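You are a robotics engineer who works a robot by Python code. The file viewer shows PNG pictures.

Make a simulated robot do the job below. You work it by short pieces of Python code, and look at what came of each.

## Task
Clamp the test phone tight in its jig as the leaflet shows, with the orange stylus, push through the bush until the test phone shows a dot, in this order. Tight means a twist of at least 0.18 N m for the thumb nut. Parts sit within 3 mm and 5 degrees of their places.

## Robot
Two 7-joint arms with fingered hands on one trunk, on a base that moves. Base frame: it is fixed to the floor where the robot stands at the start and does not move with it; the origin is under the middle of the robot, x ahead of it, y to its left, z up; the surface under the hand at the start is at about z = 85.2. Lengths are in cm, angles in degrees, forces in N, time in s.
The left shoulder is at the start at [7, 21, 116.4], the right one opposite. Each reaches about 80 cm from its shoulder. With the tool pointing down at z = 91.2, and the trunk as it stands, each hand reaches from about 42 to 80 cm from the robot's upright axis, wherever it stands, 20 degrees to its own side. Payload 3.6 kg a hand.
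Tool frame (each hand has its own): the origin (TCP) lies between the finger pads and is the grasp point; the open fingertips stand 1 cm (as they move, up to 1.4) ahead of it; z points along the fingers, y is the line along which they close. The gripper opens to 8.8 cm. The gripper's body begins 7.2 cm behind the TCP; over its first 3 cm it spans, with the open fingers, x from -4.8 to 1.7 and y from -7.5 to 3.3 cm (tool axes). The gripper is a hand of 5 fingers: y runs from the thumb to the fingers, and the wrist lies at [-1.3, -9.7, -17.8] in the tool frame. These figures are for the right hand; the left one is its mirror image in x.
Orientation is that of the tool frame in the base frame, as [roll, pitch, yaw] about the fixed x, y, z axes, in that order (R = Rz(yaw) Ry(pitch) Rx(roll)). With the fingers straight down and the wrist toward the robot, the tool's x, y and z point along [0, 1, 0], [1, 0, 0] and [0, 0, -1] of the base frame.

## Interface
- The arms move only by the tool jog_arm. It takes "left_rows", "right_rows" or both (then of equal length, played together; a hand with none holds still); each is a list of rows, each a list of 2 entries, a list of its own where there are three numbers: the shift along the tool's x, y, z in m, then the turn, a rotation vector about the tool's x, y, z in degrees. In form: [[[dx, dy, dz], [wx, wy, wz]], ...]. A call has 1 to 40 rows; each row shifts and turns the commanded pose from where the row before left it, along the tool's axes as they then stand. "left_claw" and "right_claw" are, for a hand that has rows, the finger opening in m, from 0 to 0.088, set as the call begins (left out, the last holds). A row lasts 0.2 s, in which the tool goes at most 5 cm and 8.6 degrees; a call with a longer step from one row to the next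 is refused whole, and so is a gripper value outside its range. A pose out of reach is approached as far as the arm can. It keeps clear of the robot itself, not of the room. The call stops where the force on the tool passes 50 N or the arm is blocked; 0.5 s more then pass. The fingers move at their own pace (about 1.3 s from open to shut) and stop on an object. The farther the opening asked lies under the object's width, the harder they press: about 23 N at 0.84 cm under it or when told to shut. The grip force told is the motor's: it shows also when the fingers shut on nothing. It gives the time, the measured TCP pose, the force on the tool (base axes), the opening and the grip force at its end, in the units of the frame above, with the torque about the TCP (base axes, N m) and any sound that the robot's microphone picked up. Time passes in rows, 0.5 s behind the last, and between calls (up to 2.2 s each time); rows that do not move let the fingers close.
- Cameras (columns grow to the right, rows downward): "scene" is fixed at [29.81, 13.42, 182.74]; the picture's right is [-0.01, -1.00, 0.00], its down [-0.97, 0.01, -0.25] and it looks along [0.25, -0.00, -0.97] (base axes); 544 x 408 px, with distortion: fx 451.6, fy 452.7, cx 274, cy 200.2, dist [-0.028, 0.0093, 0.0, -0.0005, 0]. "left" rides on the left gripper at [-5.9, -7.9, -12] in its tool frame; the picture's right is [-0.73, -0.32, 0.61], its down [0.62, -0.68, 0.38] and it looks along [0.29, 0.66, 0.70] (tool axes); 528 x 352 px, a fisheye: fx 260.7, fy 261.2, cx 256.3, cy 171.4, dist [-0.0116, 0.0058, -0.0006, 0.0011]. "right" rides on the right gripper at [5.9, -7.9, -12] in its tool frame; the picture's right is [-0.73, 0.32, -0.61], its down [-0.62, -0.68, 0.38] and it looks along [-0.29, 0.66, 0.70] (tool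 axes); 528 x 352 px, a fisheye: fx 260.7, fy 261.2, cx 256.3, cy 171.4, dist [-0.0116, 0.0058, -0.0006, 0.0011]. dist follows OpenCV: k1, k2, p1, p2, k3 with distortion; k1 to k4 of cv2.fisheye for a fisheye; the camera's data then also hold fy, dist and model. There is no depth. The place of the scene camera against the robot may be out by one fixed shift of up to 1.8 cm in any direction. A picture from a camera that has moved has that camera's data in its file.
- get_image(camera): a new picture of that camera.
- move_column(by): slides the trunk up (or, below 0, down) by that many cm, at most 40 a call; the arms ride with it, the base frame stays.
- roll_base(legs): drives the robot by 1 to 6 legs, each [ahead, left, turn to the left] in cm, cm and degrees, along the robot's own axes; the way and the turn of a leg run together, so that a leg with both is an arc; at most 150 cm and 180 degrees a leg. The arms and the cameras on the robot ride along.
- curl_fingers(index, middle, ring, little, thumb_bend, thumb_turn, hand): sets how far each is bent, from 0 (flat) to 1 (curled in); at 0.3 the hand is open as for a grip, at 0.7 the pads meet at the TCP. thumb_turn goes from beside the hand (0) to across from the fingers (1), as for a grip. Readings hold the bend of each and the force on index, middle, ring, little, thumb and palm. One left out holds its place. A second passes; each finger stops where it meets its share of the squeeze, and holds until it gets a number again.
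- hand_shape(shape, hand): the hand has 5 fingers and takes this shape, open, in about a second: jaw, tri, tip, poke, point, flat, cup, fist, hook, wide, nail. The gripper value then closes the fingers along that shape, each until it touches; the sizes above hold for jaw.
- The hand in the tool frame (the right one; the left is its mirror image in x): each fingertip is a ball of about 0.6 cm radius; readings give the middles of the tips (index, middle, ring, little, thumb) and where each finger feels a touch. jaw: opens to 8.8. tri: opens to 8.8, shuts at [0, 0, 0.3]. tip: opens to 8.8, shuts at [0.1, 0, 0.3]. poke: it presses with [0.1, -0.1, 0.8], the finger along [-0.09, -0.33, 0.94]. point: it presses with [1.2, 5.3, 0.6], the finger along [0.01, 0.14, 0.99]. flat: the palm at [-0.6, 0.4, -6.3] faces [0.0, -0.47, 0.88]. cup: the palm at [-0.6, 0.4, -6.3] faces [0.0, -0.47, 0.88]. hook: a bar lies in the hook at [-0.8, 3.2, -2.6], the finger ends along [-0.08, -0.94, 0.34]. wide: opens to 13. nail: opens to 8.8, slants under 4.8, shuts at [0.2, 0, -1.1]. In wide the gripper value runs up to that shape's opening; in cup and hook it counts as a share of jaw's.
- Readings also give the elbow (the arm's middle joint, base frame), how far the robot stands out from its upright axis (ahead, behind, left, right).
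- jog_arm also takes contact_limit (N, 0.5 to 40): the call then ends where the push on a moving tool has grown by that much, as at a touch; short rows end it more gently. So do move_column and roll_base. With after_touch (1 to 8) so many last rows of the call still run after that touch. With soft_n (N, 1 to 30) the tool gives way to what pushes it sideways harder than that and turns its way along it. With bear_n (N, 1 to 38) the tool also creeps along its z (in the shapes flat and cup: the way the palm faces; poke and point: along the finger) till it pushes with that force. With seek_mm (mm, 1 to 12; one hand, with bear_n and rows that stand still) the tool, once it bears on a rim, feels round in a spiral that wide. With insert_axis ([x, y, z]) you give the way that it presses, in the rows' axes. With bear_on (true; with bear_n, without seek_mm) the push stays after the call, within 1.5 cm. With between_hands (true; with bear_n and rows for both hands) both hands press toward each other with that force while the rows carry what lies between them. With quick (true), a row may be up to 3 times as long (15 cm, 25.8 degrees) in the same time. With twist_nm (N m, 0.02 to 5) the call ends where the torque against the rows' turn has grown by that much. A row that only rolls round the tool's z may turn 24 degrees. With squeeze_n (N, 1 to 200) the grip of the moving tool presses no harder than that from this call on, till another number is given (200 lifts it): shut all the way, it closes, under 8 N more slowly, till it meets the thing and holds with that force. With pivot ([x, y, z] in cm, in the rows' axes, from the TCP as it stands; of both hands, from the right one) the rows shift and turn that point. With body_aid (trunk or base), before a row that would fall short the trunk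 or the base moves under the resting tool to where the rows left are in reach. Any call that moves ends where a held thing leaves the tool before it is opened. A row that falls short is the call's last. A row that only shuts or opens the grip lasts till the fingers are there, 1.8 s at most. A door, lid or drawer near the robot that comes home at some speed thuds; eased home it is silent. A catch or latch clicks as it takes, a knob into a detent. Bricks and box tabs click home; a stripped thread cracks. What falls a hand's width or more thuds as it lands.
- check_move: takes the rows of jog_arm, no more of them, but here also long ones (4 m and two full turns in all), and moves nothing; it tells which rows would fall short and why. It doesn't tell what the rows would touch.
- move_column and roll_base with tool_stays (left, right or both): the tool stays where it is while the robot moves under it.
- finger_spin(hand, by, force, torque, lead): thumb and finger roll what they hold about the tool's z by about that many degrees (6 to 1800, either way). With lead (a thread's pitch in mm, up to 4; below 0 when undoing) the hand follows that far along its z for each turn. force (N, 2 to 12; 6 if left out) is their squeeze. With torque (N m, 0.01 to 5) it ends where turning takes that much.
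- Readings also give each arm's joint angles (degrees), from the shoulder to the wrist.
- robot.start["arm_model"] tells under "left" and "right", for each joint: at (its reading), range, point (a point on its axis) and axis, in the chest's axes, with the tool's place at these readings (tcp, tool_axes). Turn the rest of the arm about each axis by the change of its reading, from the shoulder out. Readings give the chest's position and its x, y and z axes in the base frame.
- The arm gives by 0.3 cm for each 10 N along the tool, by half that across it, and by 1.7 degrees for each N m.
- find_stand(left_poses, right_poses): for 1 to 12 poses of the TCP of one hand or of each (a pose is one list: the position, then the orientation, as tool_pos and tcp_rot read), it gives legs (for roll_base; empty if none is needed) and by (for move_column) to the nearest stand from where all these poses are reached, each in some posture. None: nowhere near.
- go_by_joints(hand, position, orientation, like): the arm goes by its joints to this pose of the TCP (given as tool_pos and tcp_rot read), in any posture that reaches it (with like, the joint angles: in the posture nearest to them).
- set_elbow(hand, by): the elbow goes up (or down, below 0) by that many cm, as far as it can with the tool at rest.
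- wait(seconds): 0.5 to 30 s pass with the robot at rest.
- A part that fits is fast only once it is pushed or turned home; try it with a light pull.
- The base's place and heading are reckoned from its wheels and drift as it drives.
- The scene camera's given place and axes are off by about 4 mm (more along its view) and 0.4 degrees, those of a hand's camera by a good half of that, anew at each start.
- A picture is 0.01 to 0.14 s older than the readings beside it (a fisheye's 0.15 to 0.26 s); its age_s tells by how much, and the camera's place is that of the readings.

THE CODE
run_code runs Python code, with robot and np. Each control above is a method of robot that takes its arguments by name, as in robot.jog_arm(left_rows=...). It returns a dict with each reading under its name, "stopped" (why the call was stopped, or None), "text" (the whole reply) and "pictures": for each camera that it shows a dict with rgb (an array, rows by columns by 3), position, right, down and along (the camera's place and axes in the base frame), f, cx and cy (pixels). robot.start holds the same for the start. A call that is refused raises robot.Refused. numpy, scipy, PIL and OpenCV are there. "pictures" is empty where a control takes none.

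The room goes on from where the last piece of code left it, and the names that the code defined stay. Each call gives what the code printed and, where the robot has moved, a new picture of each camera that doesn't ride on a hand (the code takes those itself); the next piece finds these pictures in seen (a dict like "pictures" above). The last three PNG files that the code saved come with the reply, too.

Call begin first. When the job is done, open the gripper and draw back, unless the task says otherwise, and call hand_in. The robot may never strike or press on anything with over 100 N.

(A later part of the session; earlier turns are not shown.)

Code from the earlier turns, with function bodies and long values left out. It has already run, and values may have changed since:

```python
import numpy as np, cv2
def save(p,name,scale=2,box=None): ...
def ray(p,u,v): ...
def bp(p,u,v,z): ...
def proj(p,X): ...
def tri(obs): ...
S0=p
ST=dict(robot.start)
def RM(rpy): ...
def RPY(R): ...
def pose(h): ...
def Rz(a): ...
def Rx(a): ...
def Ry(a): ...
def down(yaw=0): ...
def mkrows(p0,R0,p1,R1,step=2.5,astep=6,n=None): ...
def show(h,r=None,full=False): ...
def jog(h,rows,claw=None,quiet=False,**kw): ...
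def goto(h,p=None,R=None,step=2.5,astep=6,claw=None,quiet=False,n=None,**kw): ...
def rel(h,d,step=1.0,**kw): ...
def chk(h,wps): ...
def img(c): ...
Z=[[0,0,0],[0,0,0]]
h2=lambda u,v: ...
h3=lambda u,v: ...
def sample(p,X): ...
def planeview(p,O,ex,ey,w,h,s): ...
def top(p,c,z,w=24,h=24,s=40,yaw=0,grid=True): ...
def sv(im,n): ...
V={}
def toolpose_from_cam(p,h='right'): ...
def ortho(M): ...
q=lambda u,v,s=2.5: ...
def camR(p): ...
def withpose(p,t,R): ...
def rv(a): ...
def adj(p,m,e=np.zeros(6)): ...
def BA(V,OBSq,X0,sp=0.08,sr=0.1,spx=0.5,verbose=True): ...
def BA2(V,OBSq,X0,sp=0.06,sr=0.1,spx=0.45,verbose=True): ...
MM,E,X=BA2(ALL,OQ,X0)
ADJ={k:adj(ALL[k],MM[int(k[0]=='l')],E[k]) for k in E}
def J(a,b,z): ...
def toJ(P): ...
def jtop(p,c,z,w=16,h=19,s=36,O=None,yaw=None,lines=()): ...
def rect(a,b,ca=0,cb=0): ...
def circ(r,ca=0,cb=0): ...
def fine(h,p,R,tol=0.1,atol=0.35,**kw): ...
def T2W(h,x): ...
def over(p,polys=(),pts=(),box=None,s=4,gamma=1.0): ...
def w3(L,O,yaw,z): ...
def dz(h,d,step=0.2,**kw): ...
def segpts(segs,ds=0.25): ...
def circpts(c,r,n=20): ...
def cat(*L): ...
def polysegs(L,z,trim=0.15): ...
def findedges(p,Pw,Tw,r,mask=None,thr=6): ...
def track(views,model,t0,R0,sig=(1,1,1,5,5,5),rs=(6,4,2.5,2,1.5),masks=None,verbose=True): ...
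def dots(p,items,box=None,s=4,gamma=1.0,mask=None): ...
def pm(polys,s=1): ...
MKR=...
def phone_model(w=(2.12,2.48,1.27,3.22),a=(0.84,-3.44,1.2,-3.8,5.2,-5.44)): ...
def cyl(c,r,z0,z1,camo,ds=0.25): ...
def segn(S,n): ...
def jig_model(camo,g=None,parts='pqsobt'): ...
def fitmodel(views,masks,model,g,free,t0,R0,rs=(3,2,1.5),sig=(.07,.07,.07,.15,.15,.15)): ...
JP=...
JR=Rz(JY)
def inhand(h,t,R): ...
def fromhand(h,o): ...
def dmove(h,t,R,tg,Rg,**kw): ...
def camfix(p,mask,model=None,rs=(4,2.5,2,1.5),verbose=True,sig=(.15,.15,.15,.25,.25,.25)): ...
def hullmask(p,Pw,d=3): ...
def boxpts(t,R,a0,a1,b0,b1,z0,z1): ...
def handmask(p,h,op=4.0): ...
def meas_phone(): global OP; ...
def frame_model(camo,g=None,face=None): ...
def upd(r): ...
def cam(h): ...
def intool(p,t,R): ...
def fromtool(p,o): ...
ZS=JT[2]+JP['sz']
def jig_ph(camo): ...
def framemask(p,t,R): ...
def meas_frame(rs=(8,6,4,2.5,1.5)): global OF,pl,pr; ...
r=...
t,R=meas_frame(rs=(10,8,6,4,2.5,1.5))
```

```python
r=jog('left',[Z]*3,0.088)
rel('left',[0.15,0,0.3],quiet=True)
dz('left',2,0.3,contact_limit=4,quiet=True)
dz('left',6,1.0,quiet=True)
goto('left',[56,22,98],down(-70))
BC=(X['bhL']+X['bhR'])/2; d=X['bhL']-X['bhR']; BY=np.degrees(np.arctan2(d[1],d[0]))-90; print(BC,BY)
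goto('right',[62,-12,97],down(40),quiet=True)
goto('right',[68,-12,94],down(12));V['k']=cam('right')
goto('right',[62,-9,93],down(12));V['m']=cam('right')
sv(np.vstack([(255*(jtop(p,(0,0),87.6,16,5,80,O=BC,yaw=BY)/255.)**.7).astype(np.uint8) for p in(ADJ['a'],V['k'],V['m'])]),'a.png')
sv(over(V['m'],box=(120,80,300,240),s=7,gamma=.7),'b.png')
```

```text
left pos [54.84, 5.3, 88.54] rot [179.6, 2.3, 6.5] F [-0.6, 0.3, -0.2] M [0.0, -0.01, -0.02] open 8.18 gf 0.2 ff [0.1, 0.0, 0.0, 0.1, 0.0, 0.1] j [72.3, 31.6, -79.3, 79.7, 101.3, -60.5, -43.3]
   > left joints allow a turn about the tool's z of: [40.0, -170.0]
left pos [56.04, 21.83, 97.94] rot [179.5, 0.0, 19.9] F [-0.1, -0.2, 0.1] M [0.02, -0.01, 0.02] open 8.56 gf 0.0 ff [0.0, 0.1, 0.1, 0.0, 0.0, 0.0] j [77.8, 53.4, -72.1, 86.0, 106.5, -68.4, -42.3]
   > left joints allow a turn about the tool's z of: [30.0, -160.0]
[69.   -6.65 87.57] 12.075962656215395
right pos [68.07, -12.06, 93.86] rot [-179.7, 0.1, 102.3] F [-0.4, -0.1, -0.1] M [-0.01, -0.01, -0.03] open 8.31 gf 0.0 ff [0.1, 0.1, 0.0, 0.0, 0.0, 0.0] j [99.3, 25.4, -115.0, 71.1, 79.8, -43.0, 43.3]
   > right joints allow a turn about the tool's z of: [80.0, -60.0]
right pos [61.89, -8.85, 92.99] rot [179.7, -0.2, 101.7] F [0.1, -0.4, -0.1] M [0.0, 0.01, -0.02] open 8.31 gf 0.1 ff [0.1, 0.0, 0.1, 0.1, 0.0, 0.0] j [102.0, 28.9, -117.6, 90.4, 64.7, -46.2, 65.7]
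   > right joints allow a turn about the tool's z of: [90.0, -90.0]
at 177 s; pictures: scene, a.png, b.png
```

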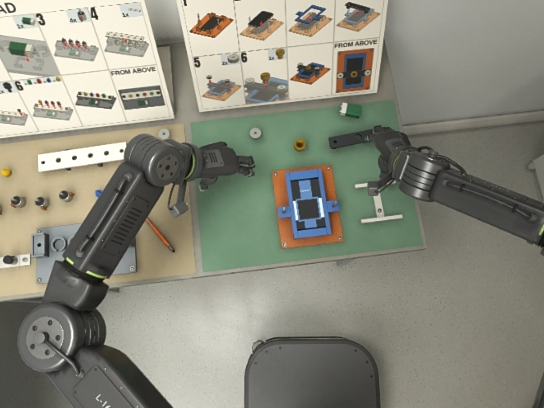

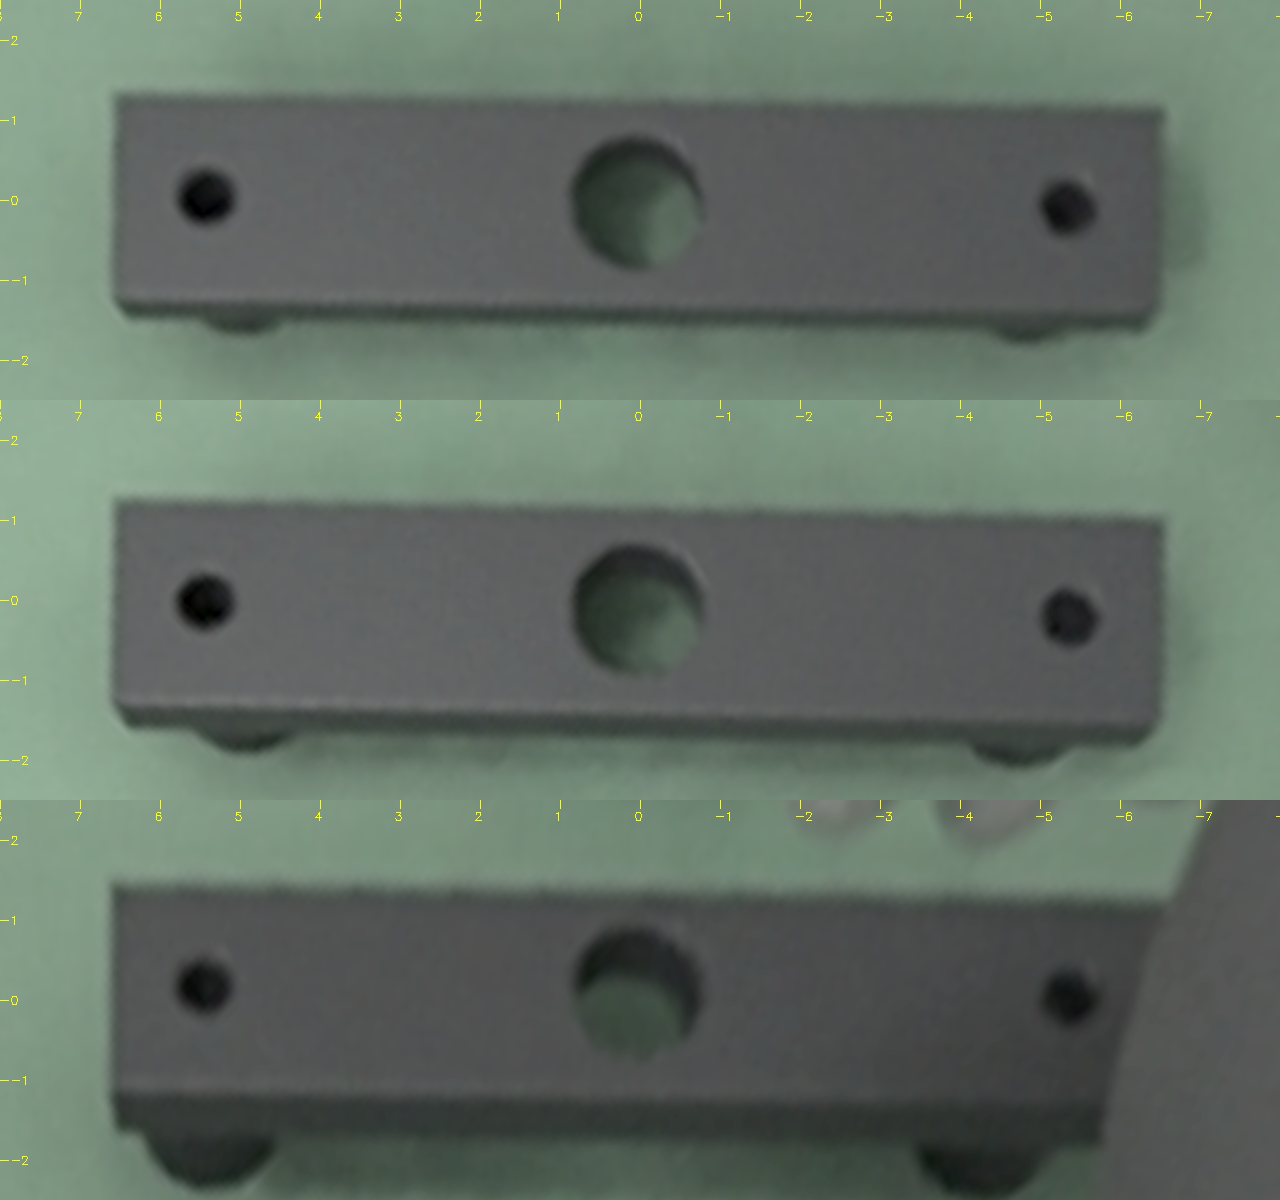

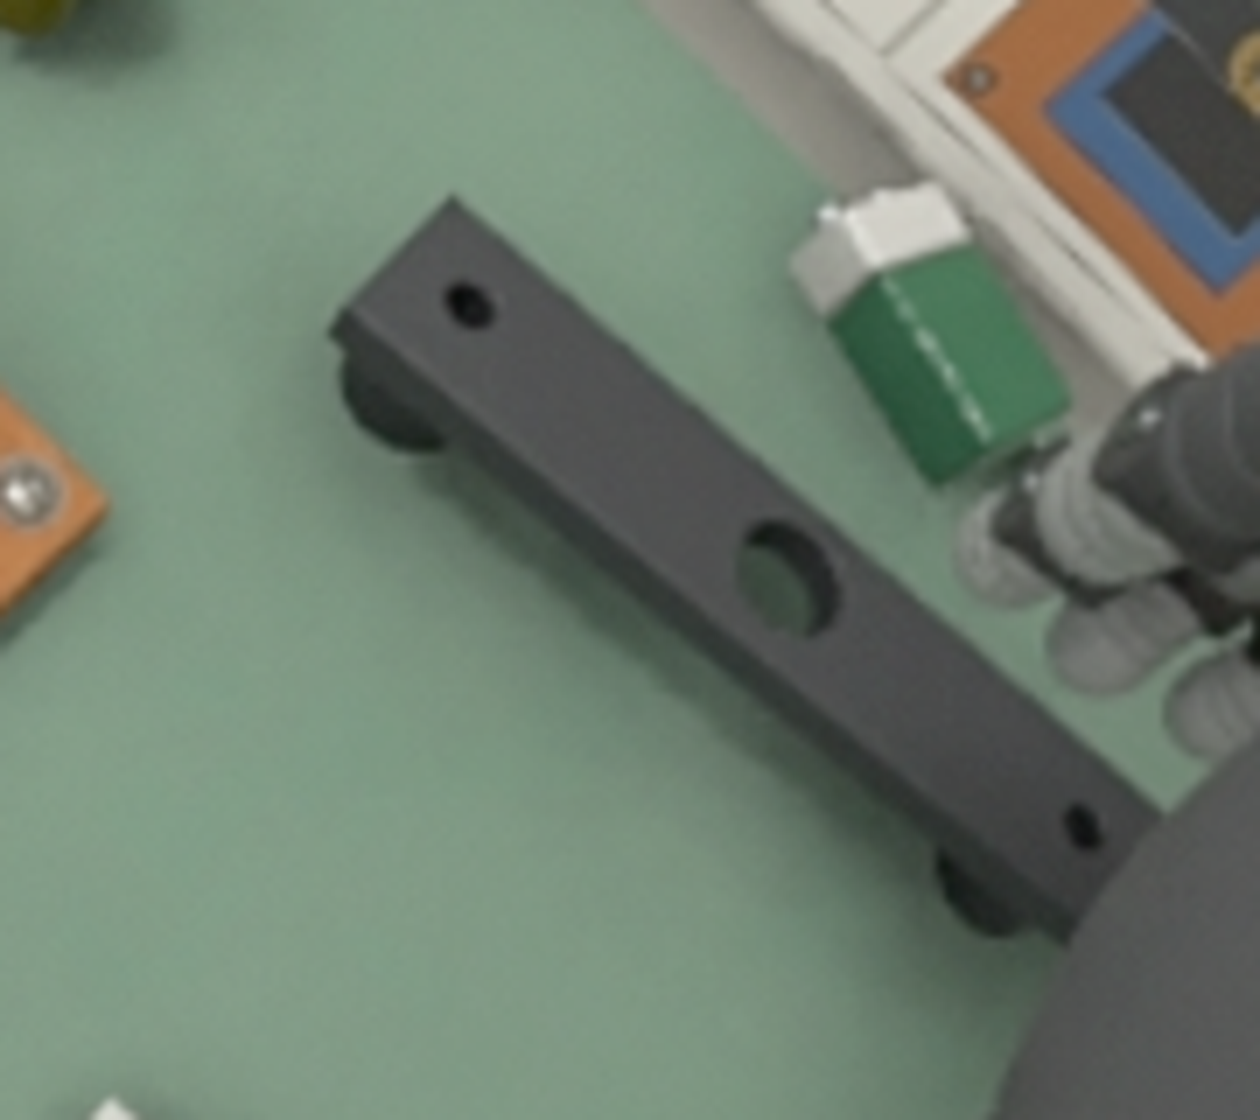

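```python
BP=dict(a=1.3,b=6.6,th=0.8,hr=0.34,cr=0.82,fr=1.0,h=2.3)
def bridge_model(camo,g=None,holes=True):
    g=g or BP;L=[]
    for (A,B),n in zip(polysegs(rect(g['a'],g['b']),0,0.15),[44,9,44,9]):
        d=B-A;nrm=np.array([-d[1],d[0],0])/np.linalg.norm(d);v=camo-A;f=nrm@v/v[2]
        z=-g['th'] if f>0 else 0
        L.append(segn([(A+[0,0,z],B+[0,0,z])],n))
    for sg in(1,-1):
        if holes:L.append(circpts([0,sg*5.4,0],g['hr'],16))
        c=np.array([0,sg*5.4,-g['h']]);a0=np.arctan2(camo[1]-c[1]*1,camo[0]);a0=np.arctan2(0,camo[0]);t=a0+np.linspace(-.7,.7,8)
        L.append((c+g['fr']*np.stack([np.cos(t),np.sin(t),0*t],1),np.stack([-np.sin(t),np.cos(t),0*t],1)))
    if holes:L.append(circpts([0,0,0],g['cr'],24))
    return cat(*L)
vs=[ADJ['a'],ADJ['b'],V['k'],V['m'],ADJ['c']]
BP,BT,BR_,EE=fitmodel(vs,[MKR]*5,bridge_model,BP,list(BP),np.array([69,-6.62,87.6]),Rz(11.3),rs=(3,2,1.5),sig=(.1,.1,.12,.15,.15,.2))
sv(dots(V['m'],[(bridge_model,BT+EE[3,:3],rv(EE[3,3:])@BR_)],box=(120,80,300,240),s=7,gamma=.7),'b.png')
BY=RPY(BR_)[2]
upd(robot.hand_shape(shape='tri',hand='right'))
fine('right',np.array([BT[0],BT[1],90.0]),down(BY),claw=0.046,step=1.5)
pr=cam('right');t,R=track([pr],bridge_model,BT,BR_,sig=(.3,.3,.3,.3,.3,.3),masks=[MKR]);print(intool(pr,t,R)[0],ST['right_fingertips'])
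sv(dots(pr,[(bridge_model,t,R)],box=(120,60,380,330),s=4,gamma=.7),'a.png')
```

```text
{'a': 1.294, 'b': 6.588, 'th': 0.728, 'hr': 0.335, 'cr': 0.821, 'fr': 0.991, 'h': 2.072} [68.98 -6.62 87.57] [-0.29  0.41 11.06]
[[-0.    0.   -0.02 -0.03 -0.01  0.1 ]
 [ 0.01 -0.   -0.02 -0.02  0.01  0.05]
 [-0.1  -0.02 -0.    0.03  0.01 -0.13]
 [ 0.08  0.03  0.04  0.02 -0.   -0.01]
 [ 0.02 -0.01 -0.    0.   -0.   -0.  ]]
right pos [69.12, -6.6, 89.87] rot [179.9, -0.3, 100.9] F [0.3, 0.0, 0.0] M [0.0, 0.02, 0.01] open 4.5 gf 0.1 ff [0.0, 0.2, 0.0, 0.0, 0.0, 0.0] j [92.5, 15.9, -113.7, 62.0, 74.7, -41.9, 49.2]
   > right joints allow a turn about the tool's z of: [60.0, -50.0]
  fit t [69.04 -6.61 87.6 ] rpy [-0.29  0.41 11.06] n 1 med px 0.03 sd [0.14 0.3  0.28 0.3  0.3  0.3 ]
[-0.05 -0.06  2.31] [[0.84, 2.9, 0.39], [-0.69, 2.85, 0.29], [-2.07, -0.58, -4.65], [-3.09, -0.69, -5.17], [0.02, -2.93, 0.16]]
at 181 s; pictures: scene, b.png, a.png
```

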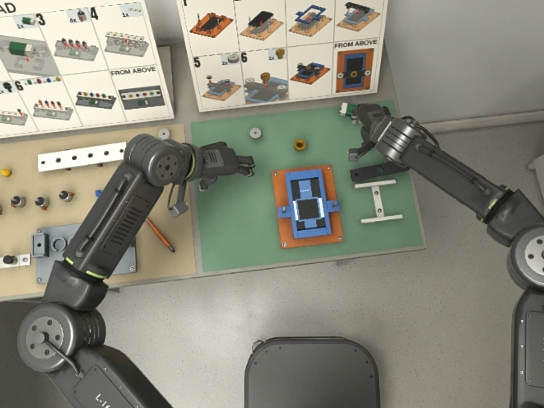

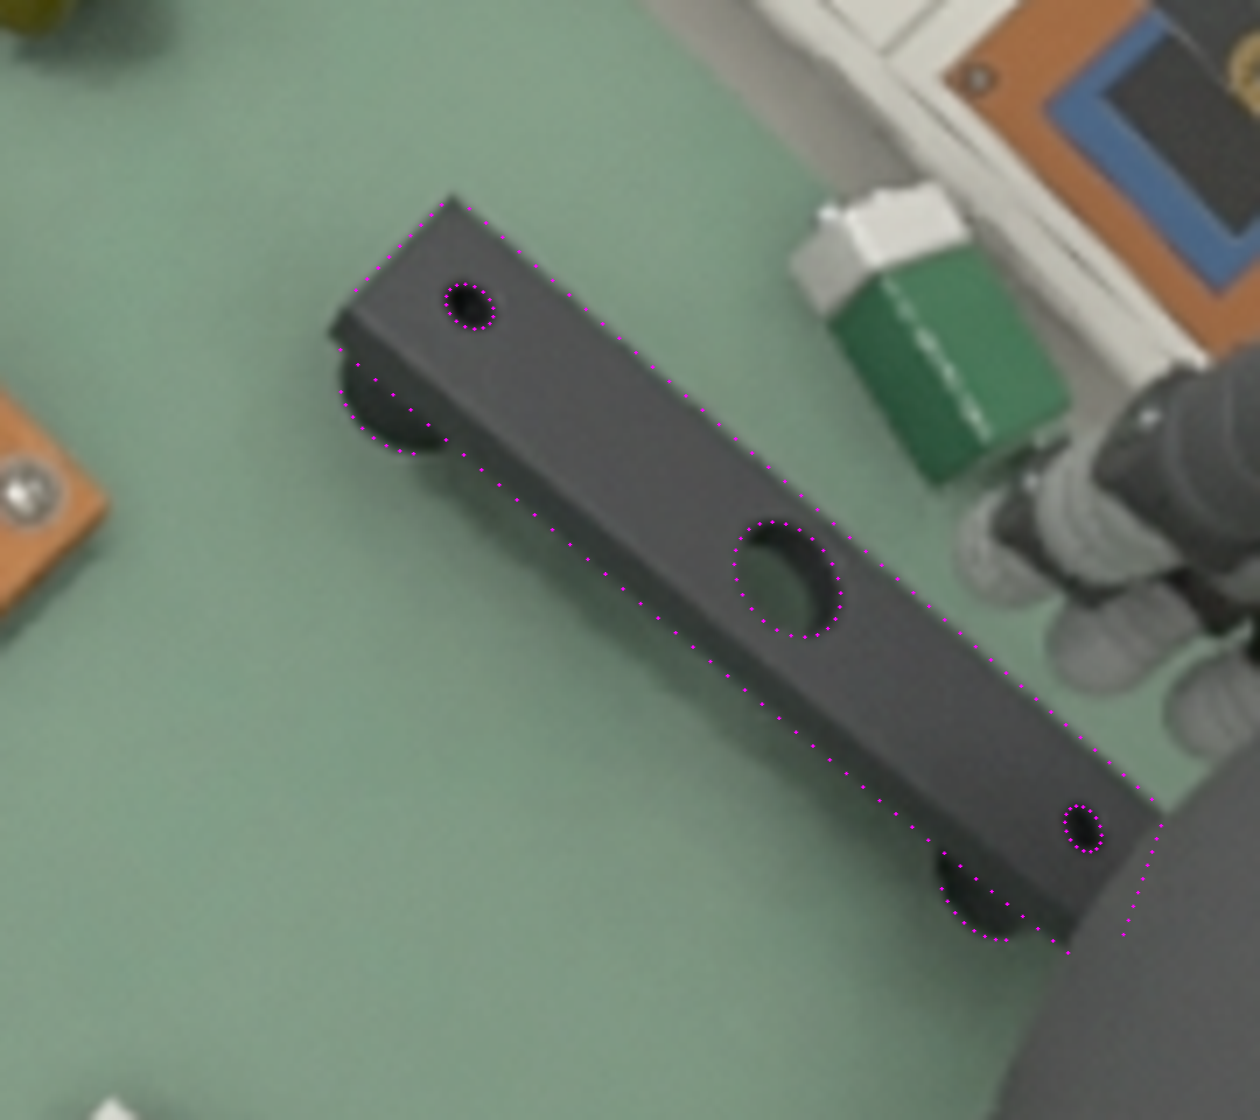

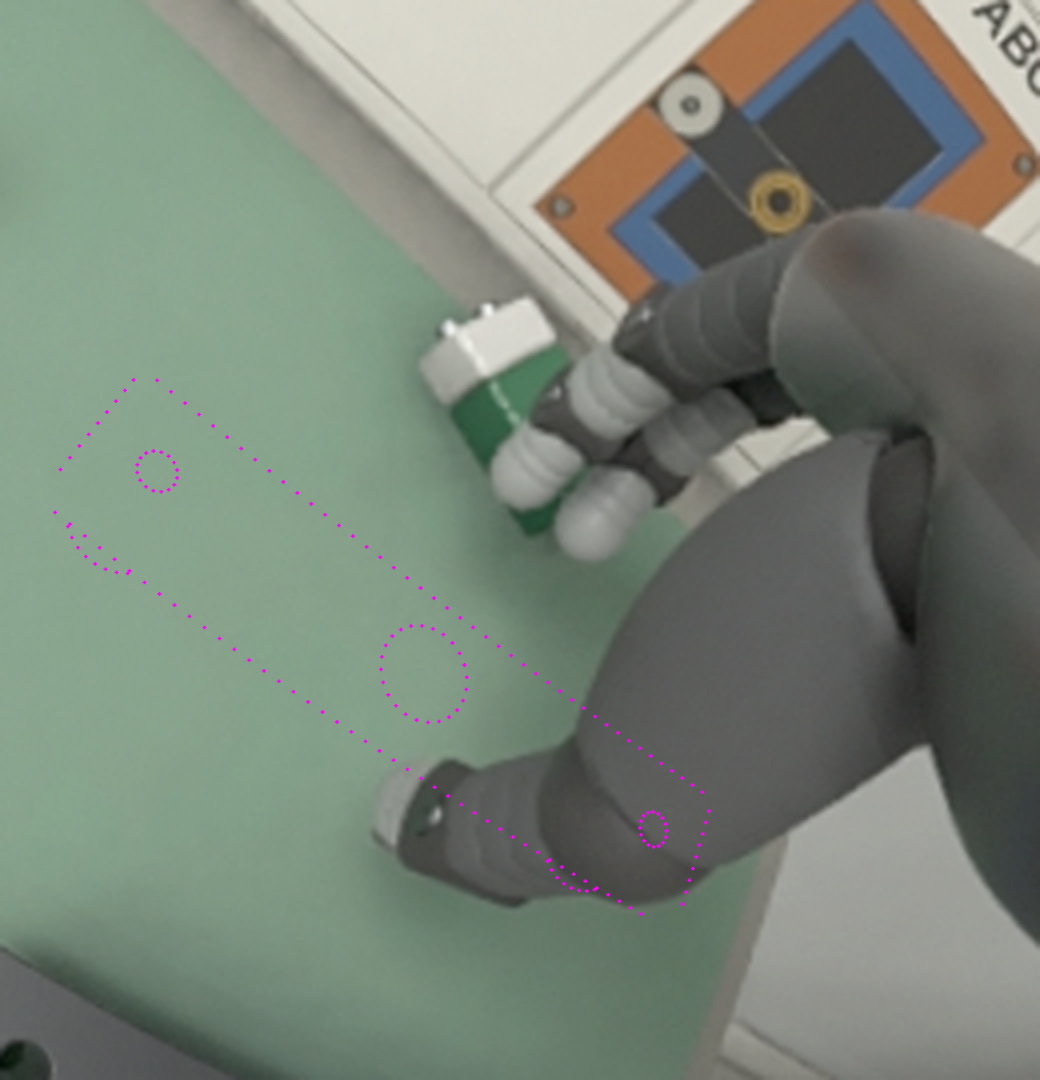

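```python
print(ST['text'])
ps=img('scene');save(ps,'a.png',7,(270,90,450,250))
pr=cam('right');save(pr,'b.png',2.5)
pl=cam('left');save(pl,'c.png',6,(160,0,360,180))
```

```text
time: 181.1
left_tool_pos: [56.06, 21.82, 97.93]
left_tcp_rot: [179.5, 0.0, 19.9]
left_contact_force: [-0.4, 0.9, -0.3]
left_moment: [-0.06, 0.01, 0.01]
left_opening: 8.56
left_gripper_force: 0.1
left_shape: tri
left_bend: [0.31, 0.3, 0.95, 0.96, 0.3, 0.97]
left_finger forces: [0.0, 0.0, 0.0, 0.1, 0.0, 0.1]
left_fingertips: [[-0.7, 4.88, 0.19], [0.77, 4.98, 0.28], [2.1, -0.54, -4.67], [2.93, -0.66, -5.2], [0.06, -5.03, 0.1]]
left_joint angles: [77.7, 53.4, -73.1, 86.0, 106.6, -67.5, -42.5]
left_elbow: [27.5, 44.04, 112.8]
right_tool_pos: [69.12, -6.6, 89.87]
right_tcp_rot: [179.9, -0.3, 100.9]
right_contact_force: [0.3, 0.0, 0.0]
right_moment: [0.0, 0.02, 0.01]
right_opening: 4.5
right_gripper_force: 0.1
right_shape: tri
right_bend: [0.49, 0.5, 0.95, 0.96, 0.5, 1.0]
right_finger forces: [0.0, 0.2, 0.0, 0.0, 0.0, 0.0]
right_fingertips: [[0.84, 2.9, 0.39], [-0.69, 2.85, 0.29], [-2.07, -0.58, -4.65], [-3.09, -0.69, -5.17], [0.02, -2.93, 0.16]]
right_joint angles: [92.5, 15.9, -113.7, 62.0, 74.7, -41.9, 49.2]
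right_elbow: [37.47, -26.9, 116.58]
right joints allow a turn about the tool's z of: [60.0, -50.0]
trunk travel left (down, up): [-69.8, 24.2]
robot x, y, heading: [0.01, -0.22, -0.1]
stands out: [74.9, 26.7, 51.2, 34.5]
chest position: [0.46, 0.04, 116.5]
chest axes: [[1.0, 0.0, -0.0036], [0.0, 1.0, -0.0009], [0.0036, 0.0009, 1.0]]
at 181 s; pictures: a.png, b.png, c.png
```

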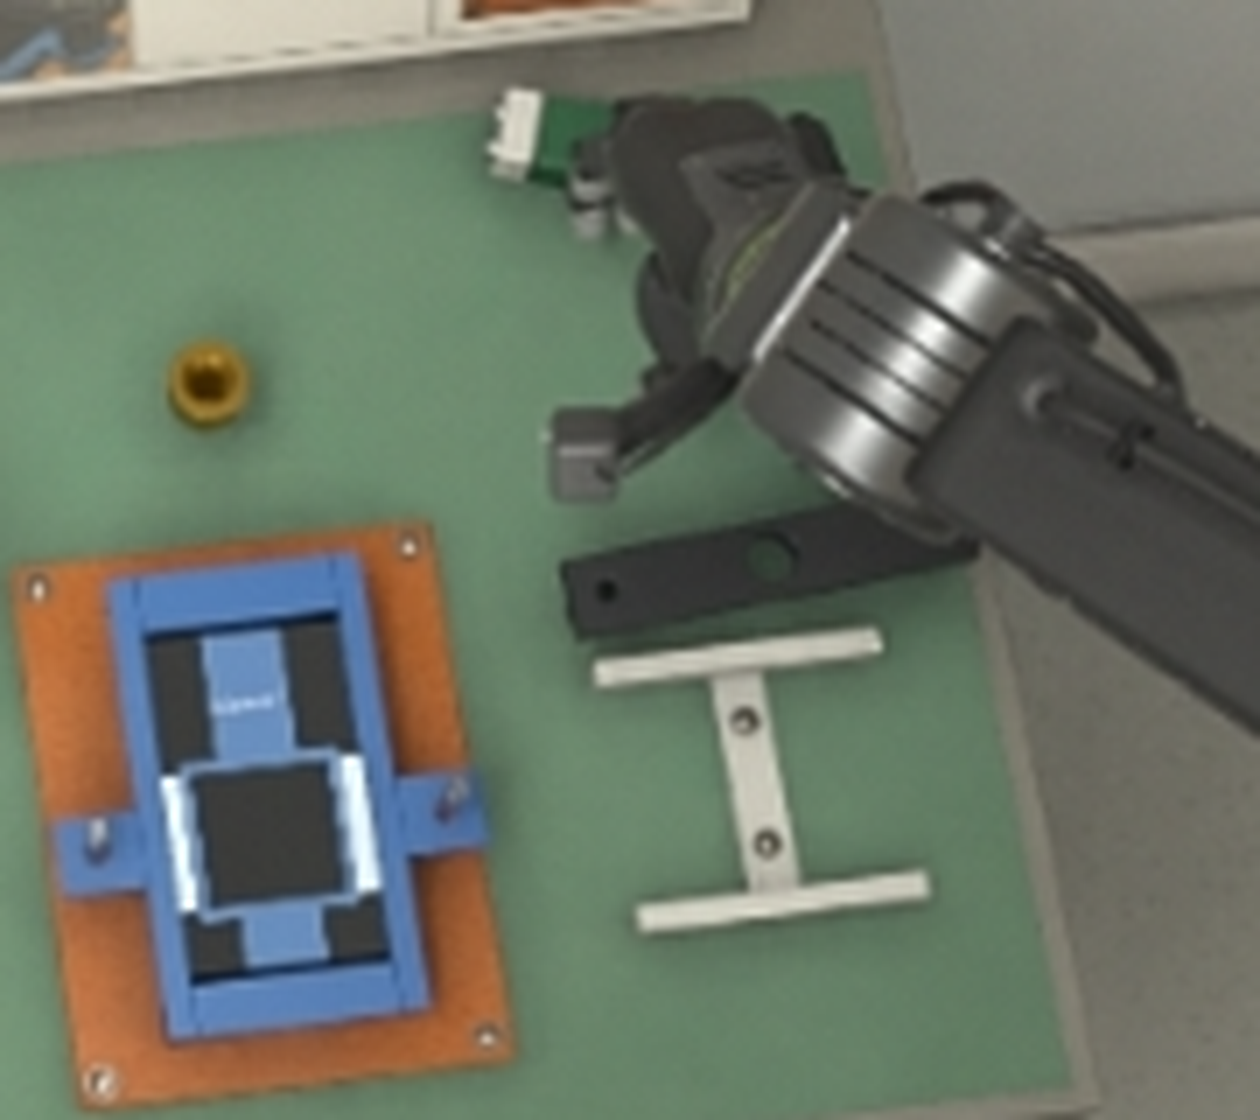

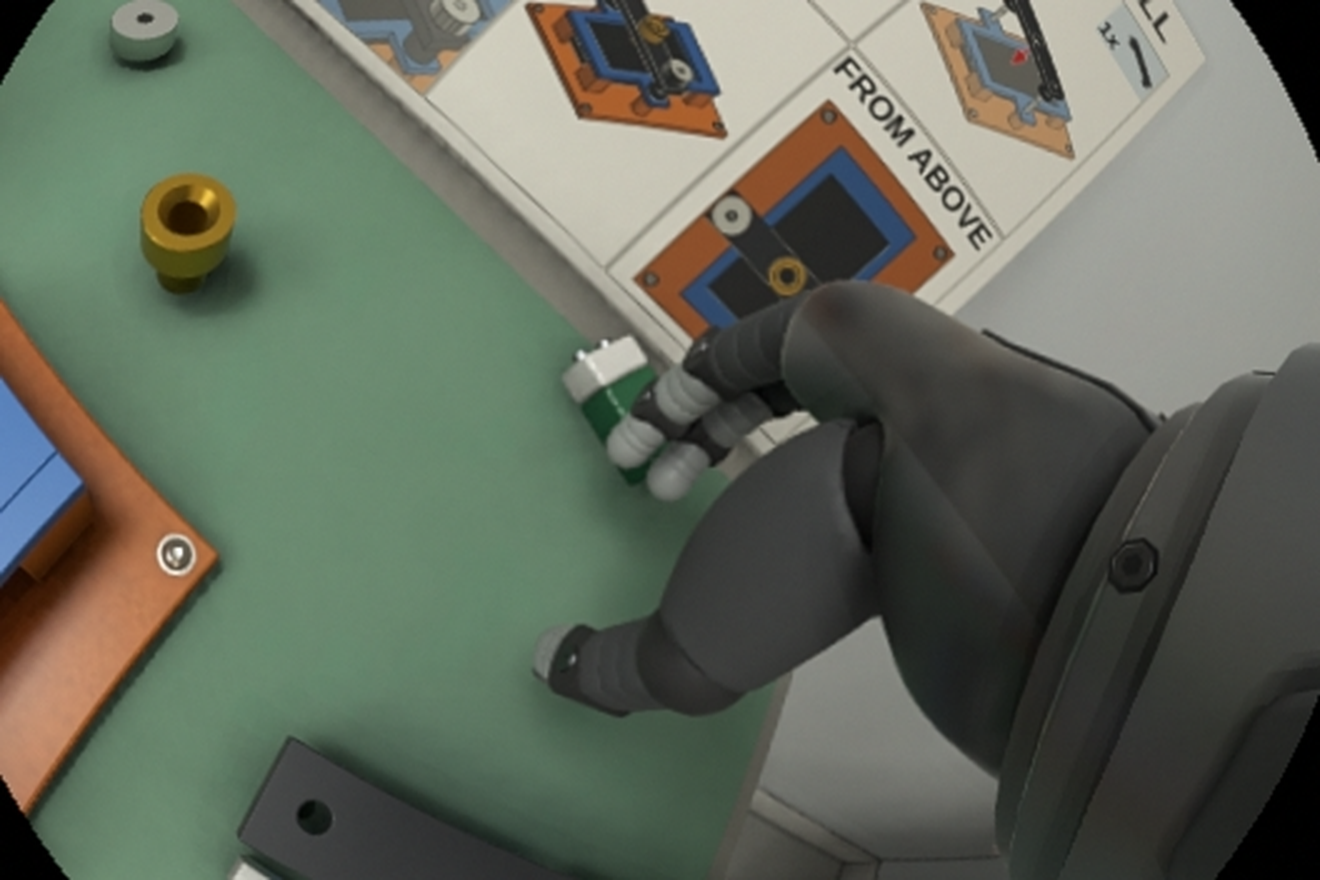

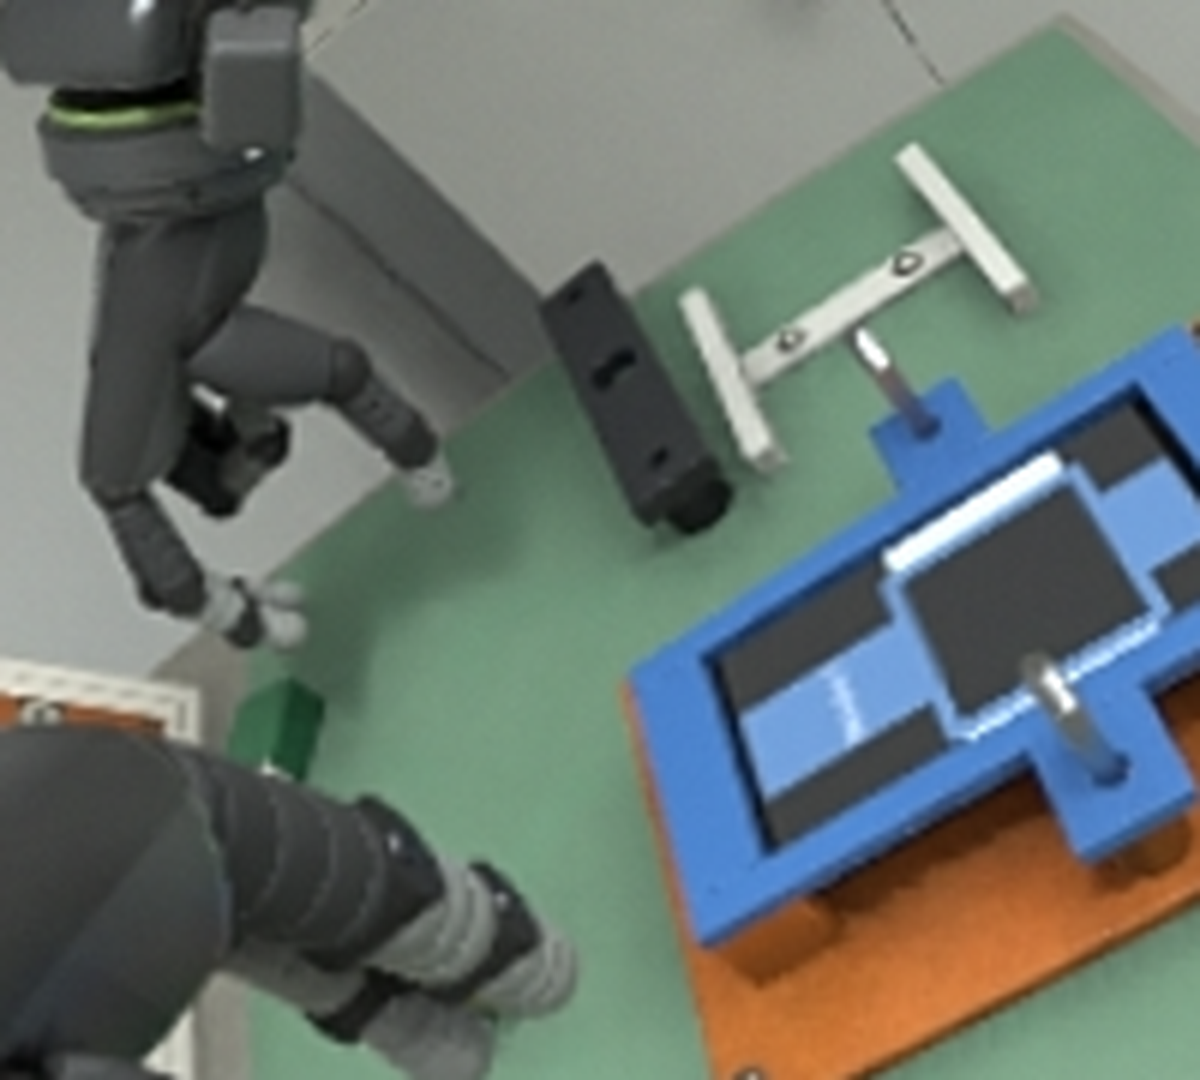

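```python
_jog=jog
def jog(h,rows,claw=None,quiet=False,**kw):
    a={h+'_rows':rows}
    if claw is not None: a[h+'_claw']=claw
    r=upd(robot.jog_arm(**a,**kw))
    if not quiet or r.get('stopped') or 'heard' in r['text'] or 'reach' in r['text']: show(h,r)
    return r
dz('right',4,1,quiet=True)
goto('right',[61,-13,94],down(11))
pr=cam('right');pl=cam('left')
c0=bp(S0,270+773/7,90+556/7,87.57)-(bp(S0,899/3,434/3,88.09)-X['bush']);print(c0)
t,R=track([pr],bridge_model,c0,Rz(10),sig=(.6,.6,.15,.3,.3,3),rs=(10,8,6,4,2.5,1.5),masks=[MKR])
sv(dots(pr,[(bridge_model,t,R)],box=(100,60,360,330),s=4,gamma=.7),'a.png')
sv(dots(pl,[(bridge_model,t,R)],box=(200,20,360,140),s=6,gamma=.7),'b.png')
```

```text
right pos [60.61, -13.29, 94.13] rot [-179.8, 0.1, 101.5] F [-0.5, 0.2, 0.1] M [0.0, 0.02, -0.04] open 4.5 gf 0.0 ff [0.0, 0.1, 0.1, 0.1, 0.1, 0.0] j [104.1, 36.5, -117.7, 95.4, 65.8, -46.9, 61.7]
   > right joints allow a turn about the tool's z of: [90.0, -90.0]
[ 61.36 -11.07  87.57]
  fit t [ 61.32 -11.16  87.51] rpy [-0.    0.04 11.5 ] n 146 med px 0.09 sd [0.03 0.02 0.06 0.29 0.29 0.18]
at 184 s; pictures: scene, a.png, b.png
```

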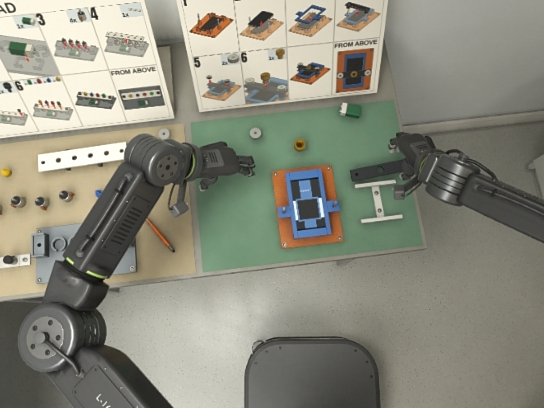

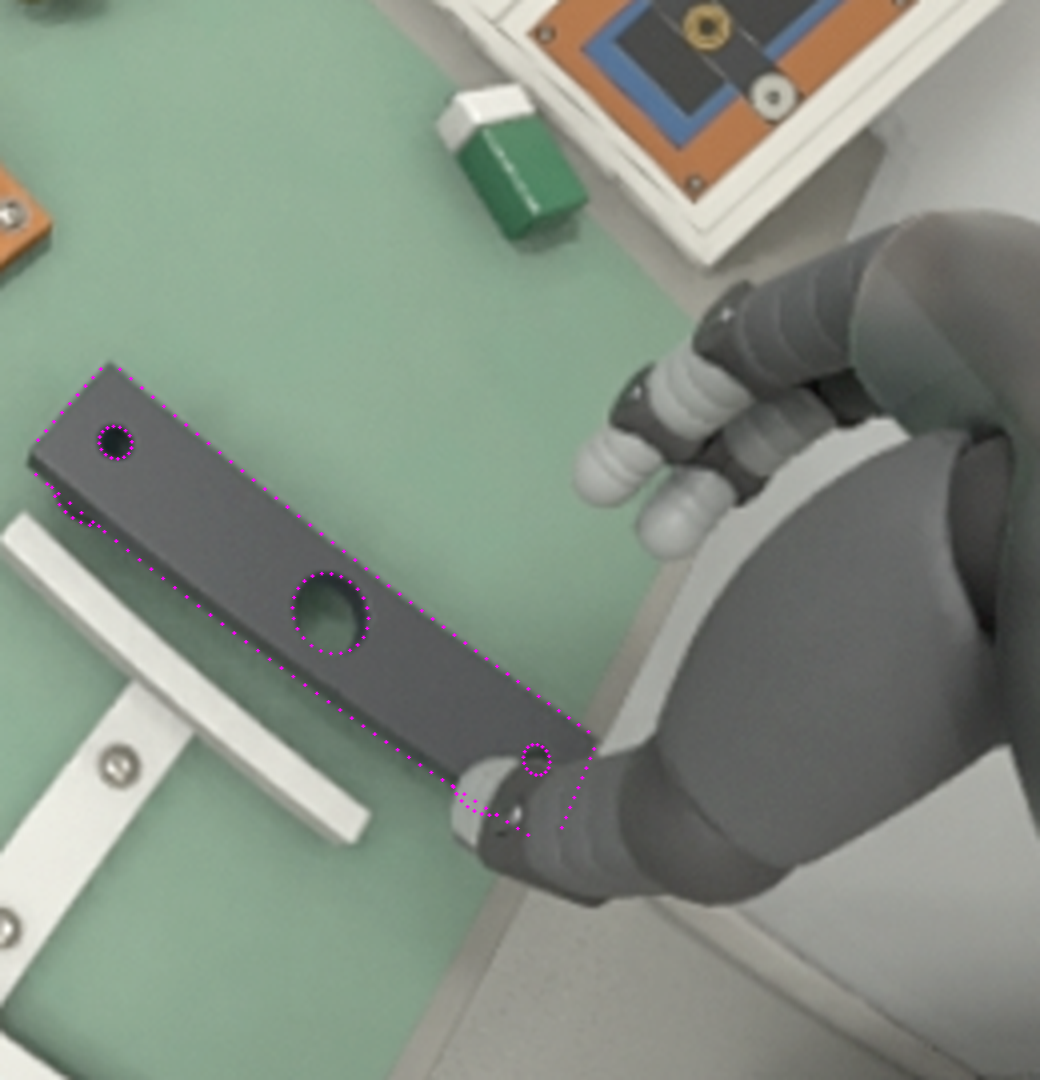

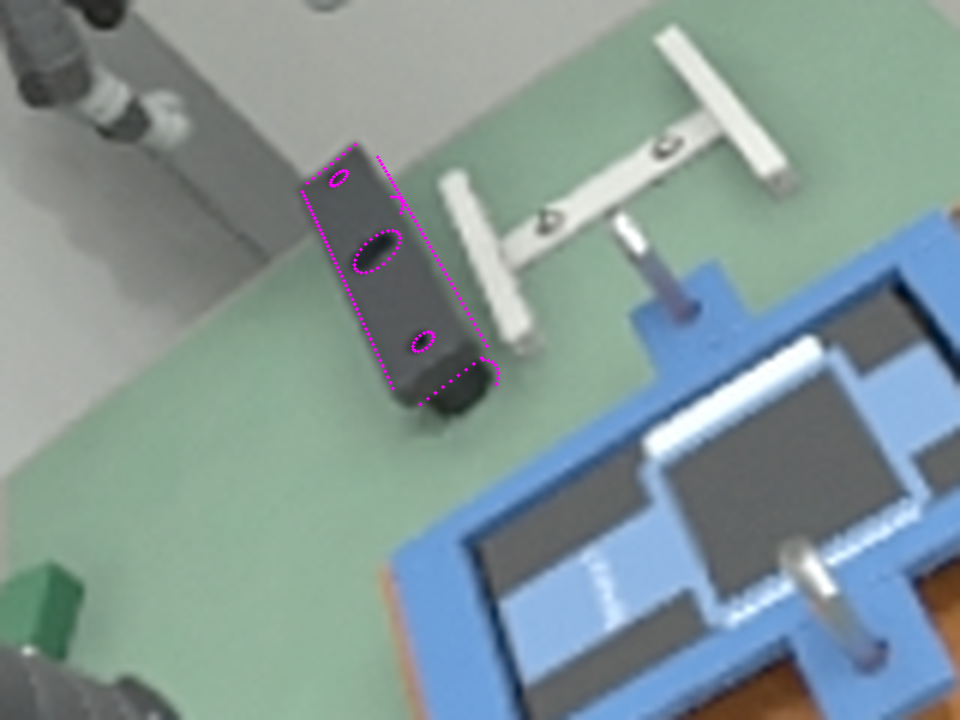

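```python
BT=t.copy();BY=11.4;BR_=Rz(BY)
fine('right',np.array([BT[0],BT[1],90.0]),down(BY),step=1.0)
MKR3=pm([[(1320,340),(1160,410),(985,325),(860,278),(805,290),(690,340),(640,390),(600,440),(620,475),(660,505),(700,505),(655,610),(560,620),(525,655),(560,700),(640,720),(720,715),(880,610),(995,785),(1010,880),(1320,880)]],2.5)
pr=cam('right');t,R=track([pr],bridge_model,BT,BR_,sig=(.3,.3,.3,.3,.3,.5),masks=[MKR3]);o=intool(pr,t,R);print(o[0],RPY(o[1]))
sv(dots(pr,[(bridge_model,t,R)],box=(120,60,380,330),s=4,gamma=.7),'a.png')
```

```text
right pos [61.39, -11.22, 90.14] rot [-180.0, 0.1, 101.4] F [-0.7, 0.6, 0.1] M [0.01, -0.03, -0.03] open 4.5 gf 0.0 ff [0.0, 0.1, 0.0, 0.0, 0.0, 0.1] j [99.5, 31.8, -118.7, 91.5, 60.8, -44.6, 66.5]
   > right joints allow a turn about the tool's z of: [90.0, -20.0]
  fit t [ 61.35 -11.    87.72] rpy [-0.02  0.01 11.58] n 115 med px 0.07 sd [0.03 0.01 0.05 0.28 0.28 0.21]
[0.28 0.11 2.46] [-179.8    -0.07   89.71]
at 187 s; pictures: scene, a.png
```

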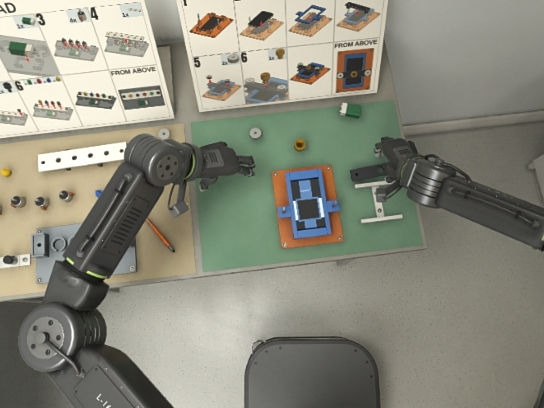

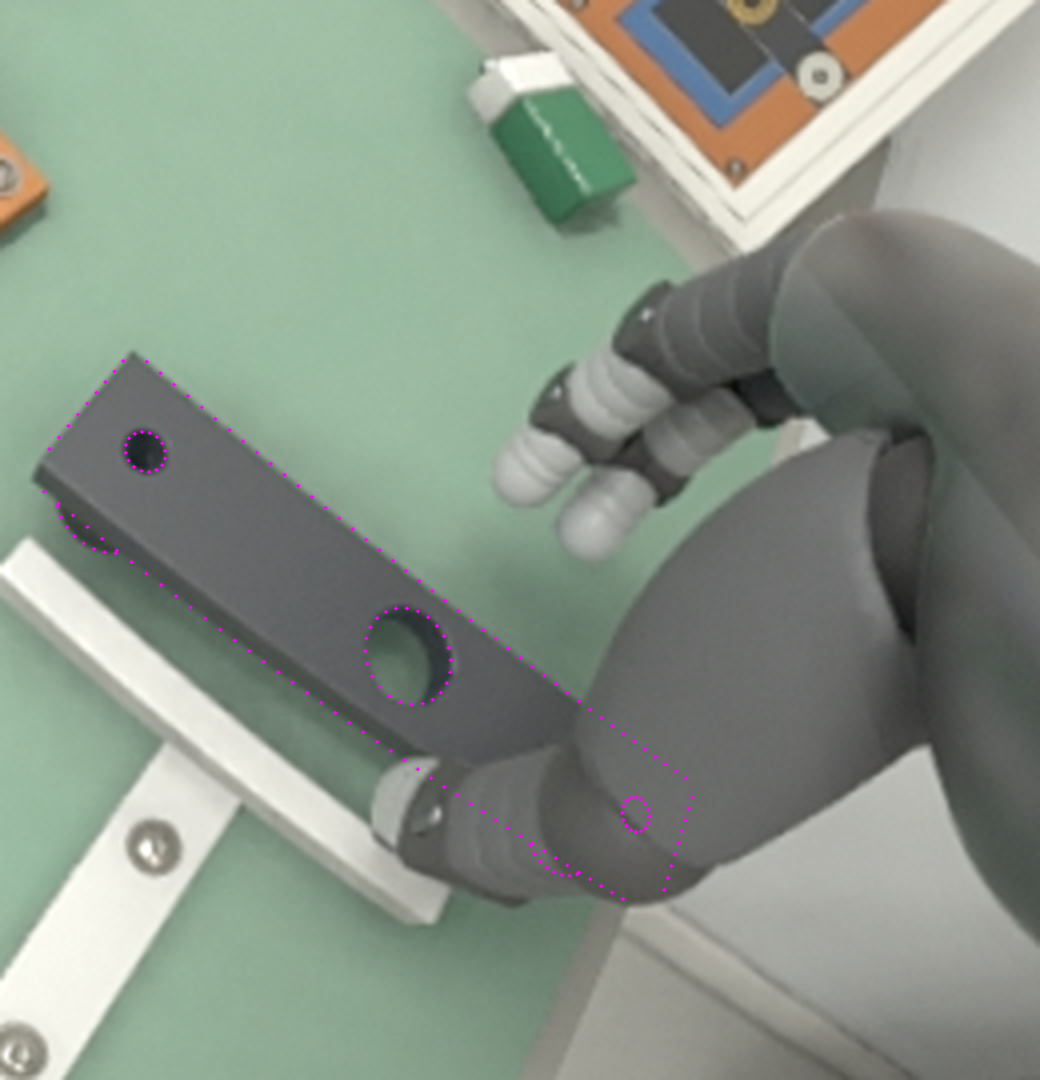

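```python
tp,Rt=pr['tool']
for x in([0.73,2.87,0.33],[-0.72,2.87,0.3],[0,-2.9,0.2]):print(proj(pr,tp+Rt@np.array(x)))
p0,R0_=pose('right')
goto('right',p0+R0_@np.array([0.2,0.1,1.5]),step=0.5,quiet=True)
dz('right',-1.03,0.15,contact_limit=2.5)
pr=cam('right');t,R=track([pr],bridge_model,BT,BR_,sig=(.3,.3,.3,.3,.3,.5),masks=[MKR3]);o=intool(pr,t,R);print(o[0],RPY(o[1]))
r=jog('right',[Z]*2,0.0,squeeze_n=10)
r=jog('right',[Z]*2);print(ST['right_fingertips'],ST.get('right_touch'))
MKR2=pm([[(1320,340),(1160,410),(985,325),(860,278),(805,290),(690,340),(640,390),(590,450),(590,500),(640,530),(690,510),(655,590),(570,585),(535,620),(560,680),(640,710),(720,715),(880,610),(995,785),(1010,880),(1320,880)]],2.5)
pr=cam('right');t,R=track([pr],bridge_model,BT,BR_,sig=(.3,.3,.3,3,3,3),masks=[MKR2]);OB=intool(pr,t,R);print(OB[0],RPY(OB[1]))
sv(dots(pr,[(bridge_model,t,R)],box=(120,60,380,330),s=4,gamma=.7),'a.png')
```

```text
[249.95 178.32]
[266.07 191.5 ]
[225.02 260.72]
right pos [61.4, -10.95, 87.68] rot [-180.0, 0.1, 101.4] F [-0.3, -0.2, -0.4] M [0.03, -0.02, -0.01] open 4.5 gf 0.0 ff [0.0, 0.0, 0.0, 0.0, 0.1, 0.0] j [96.4, 30.3, -119.4, 89.5, 57.4, -42.9, 69.0]
   > right joints allow a turn about the tool's z of: [90.0, -20.0]
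  fit t [ 61.37 -11.06  87.67] rpy [-0.09  0.02 11.64] n 100 med px 0.12 sd [0.02 0.01 0.03 0.23 0.28 0.2 ]
[-0.07 -0.08  0.03] [-179.86   -0.1    89.71]
right pos [61.39, -10.97, 87.68] rot [-180.0, 0.1, 101.4] F [1.0, -0.6, 0.1] M [-0.02, 0.03, 0.02] open 1.85 gf 10.2 ff [5.5, 5.2, 0.1, 0.1, 10.7, 0.0] j [96.4, 30.3, -119.4, 89.5, 57.4, -42.9, 69.0]
   > right joints allow a turn about the tool's z of: [90.0, -20.0]
right pos [61.39, -10.97, 87.69] rot [-180.0, 0.1, 101.4] F [-0.5, -0.4, -1.0] M [0.0, -0.01, -0.03] open 1.85 gf 9.4 ff [5.4, 5.3, 0.0, 0.1, 10.6, 0.0] j [96.4, 30.3, -119.4, 89.5, 57.4, -42.9, 69.0]
   > right joints allow a turn about the tool's z of: [90.0, -20.0]
[[0.63, 1.53, 0.35], [-0.69, 1.55, 0.25], [-2.06, -0.52, -5.47], [-3.07, -0.5, -5.9], [-0.06, -1.81, 0.28]] [[0.75, 1.19, 0.44], [-0.66, 1.15, 0.32], None, None, [-0.1, -1.47, 0.28]]
  fit t [ 61.26 -11.11  87.62] rpy [ 0.03  0.44 11.86] n 85 med px 0.10 sd [0.03 0.01 0.03 0.38 0.8  0.28]
[-0.08 -0.2   0.09] [-179.72   -0.5    89.47]
at 193 s; pictures: scene, a.png
```

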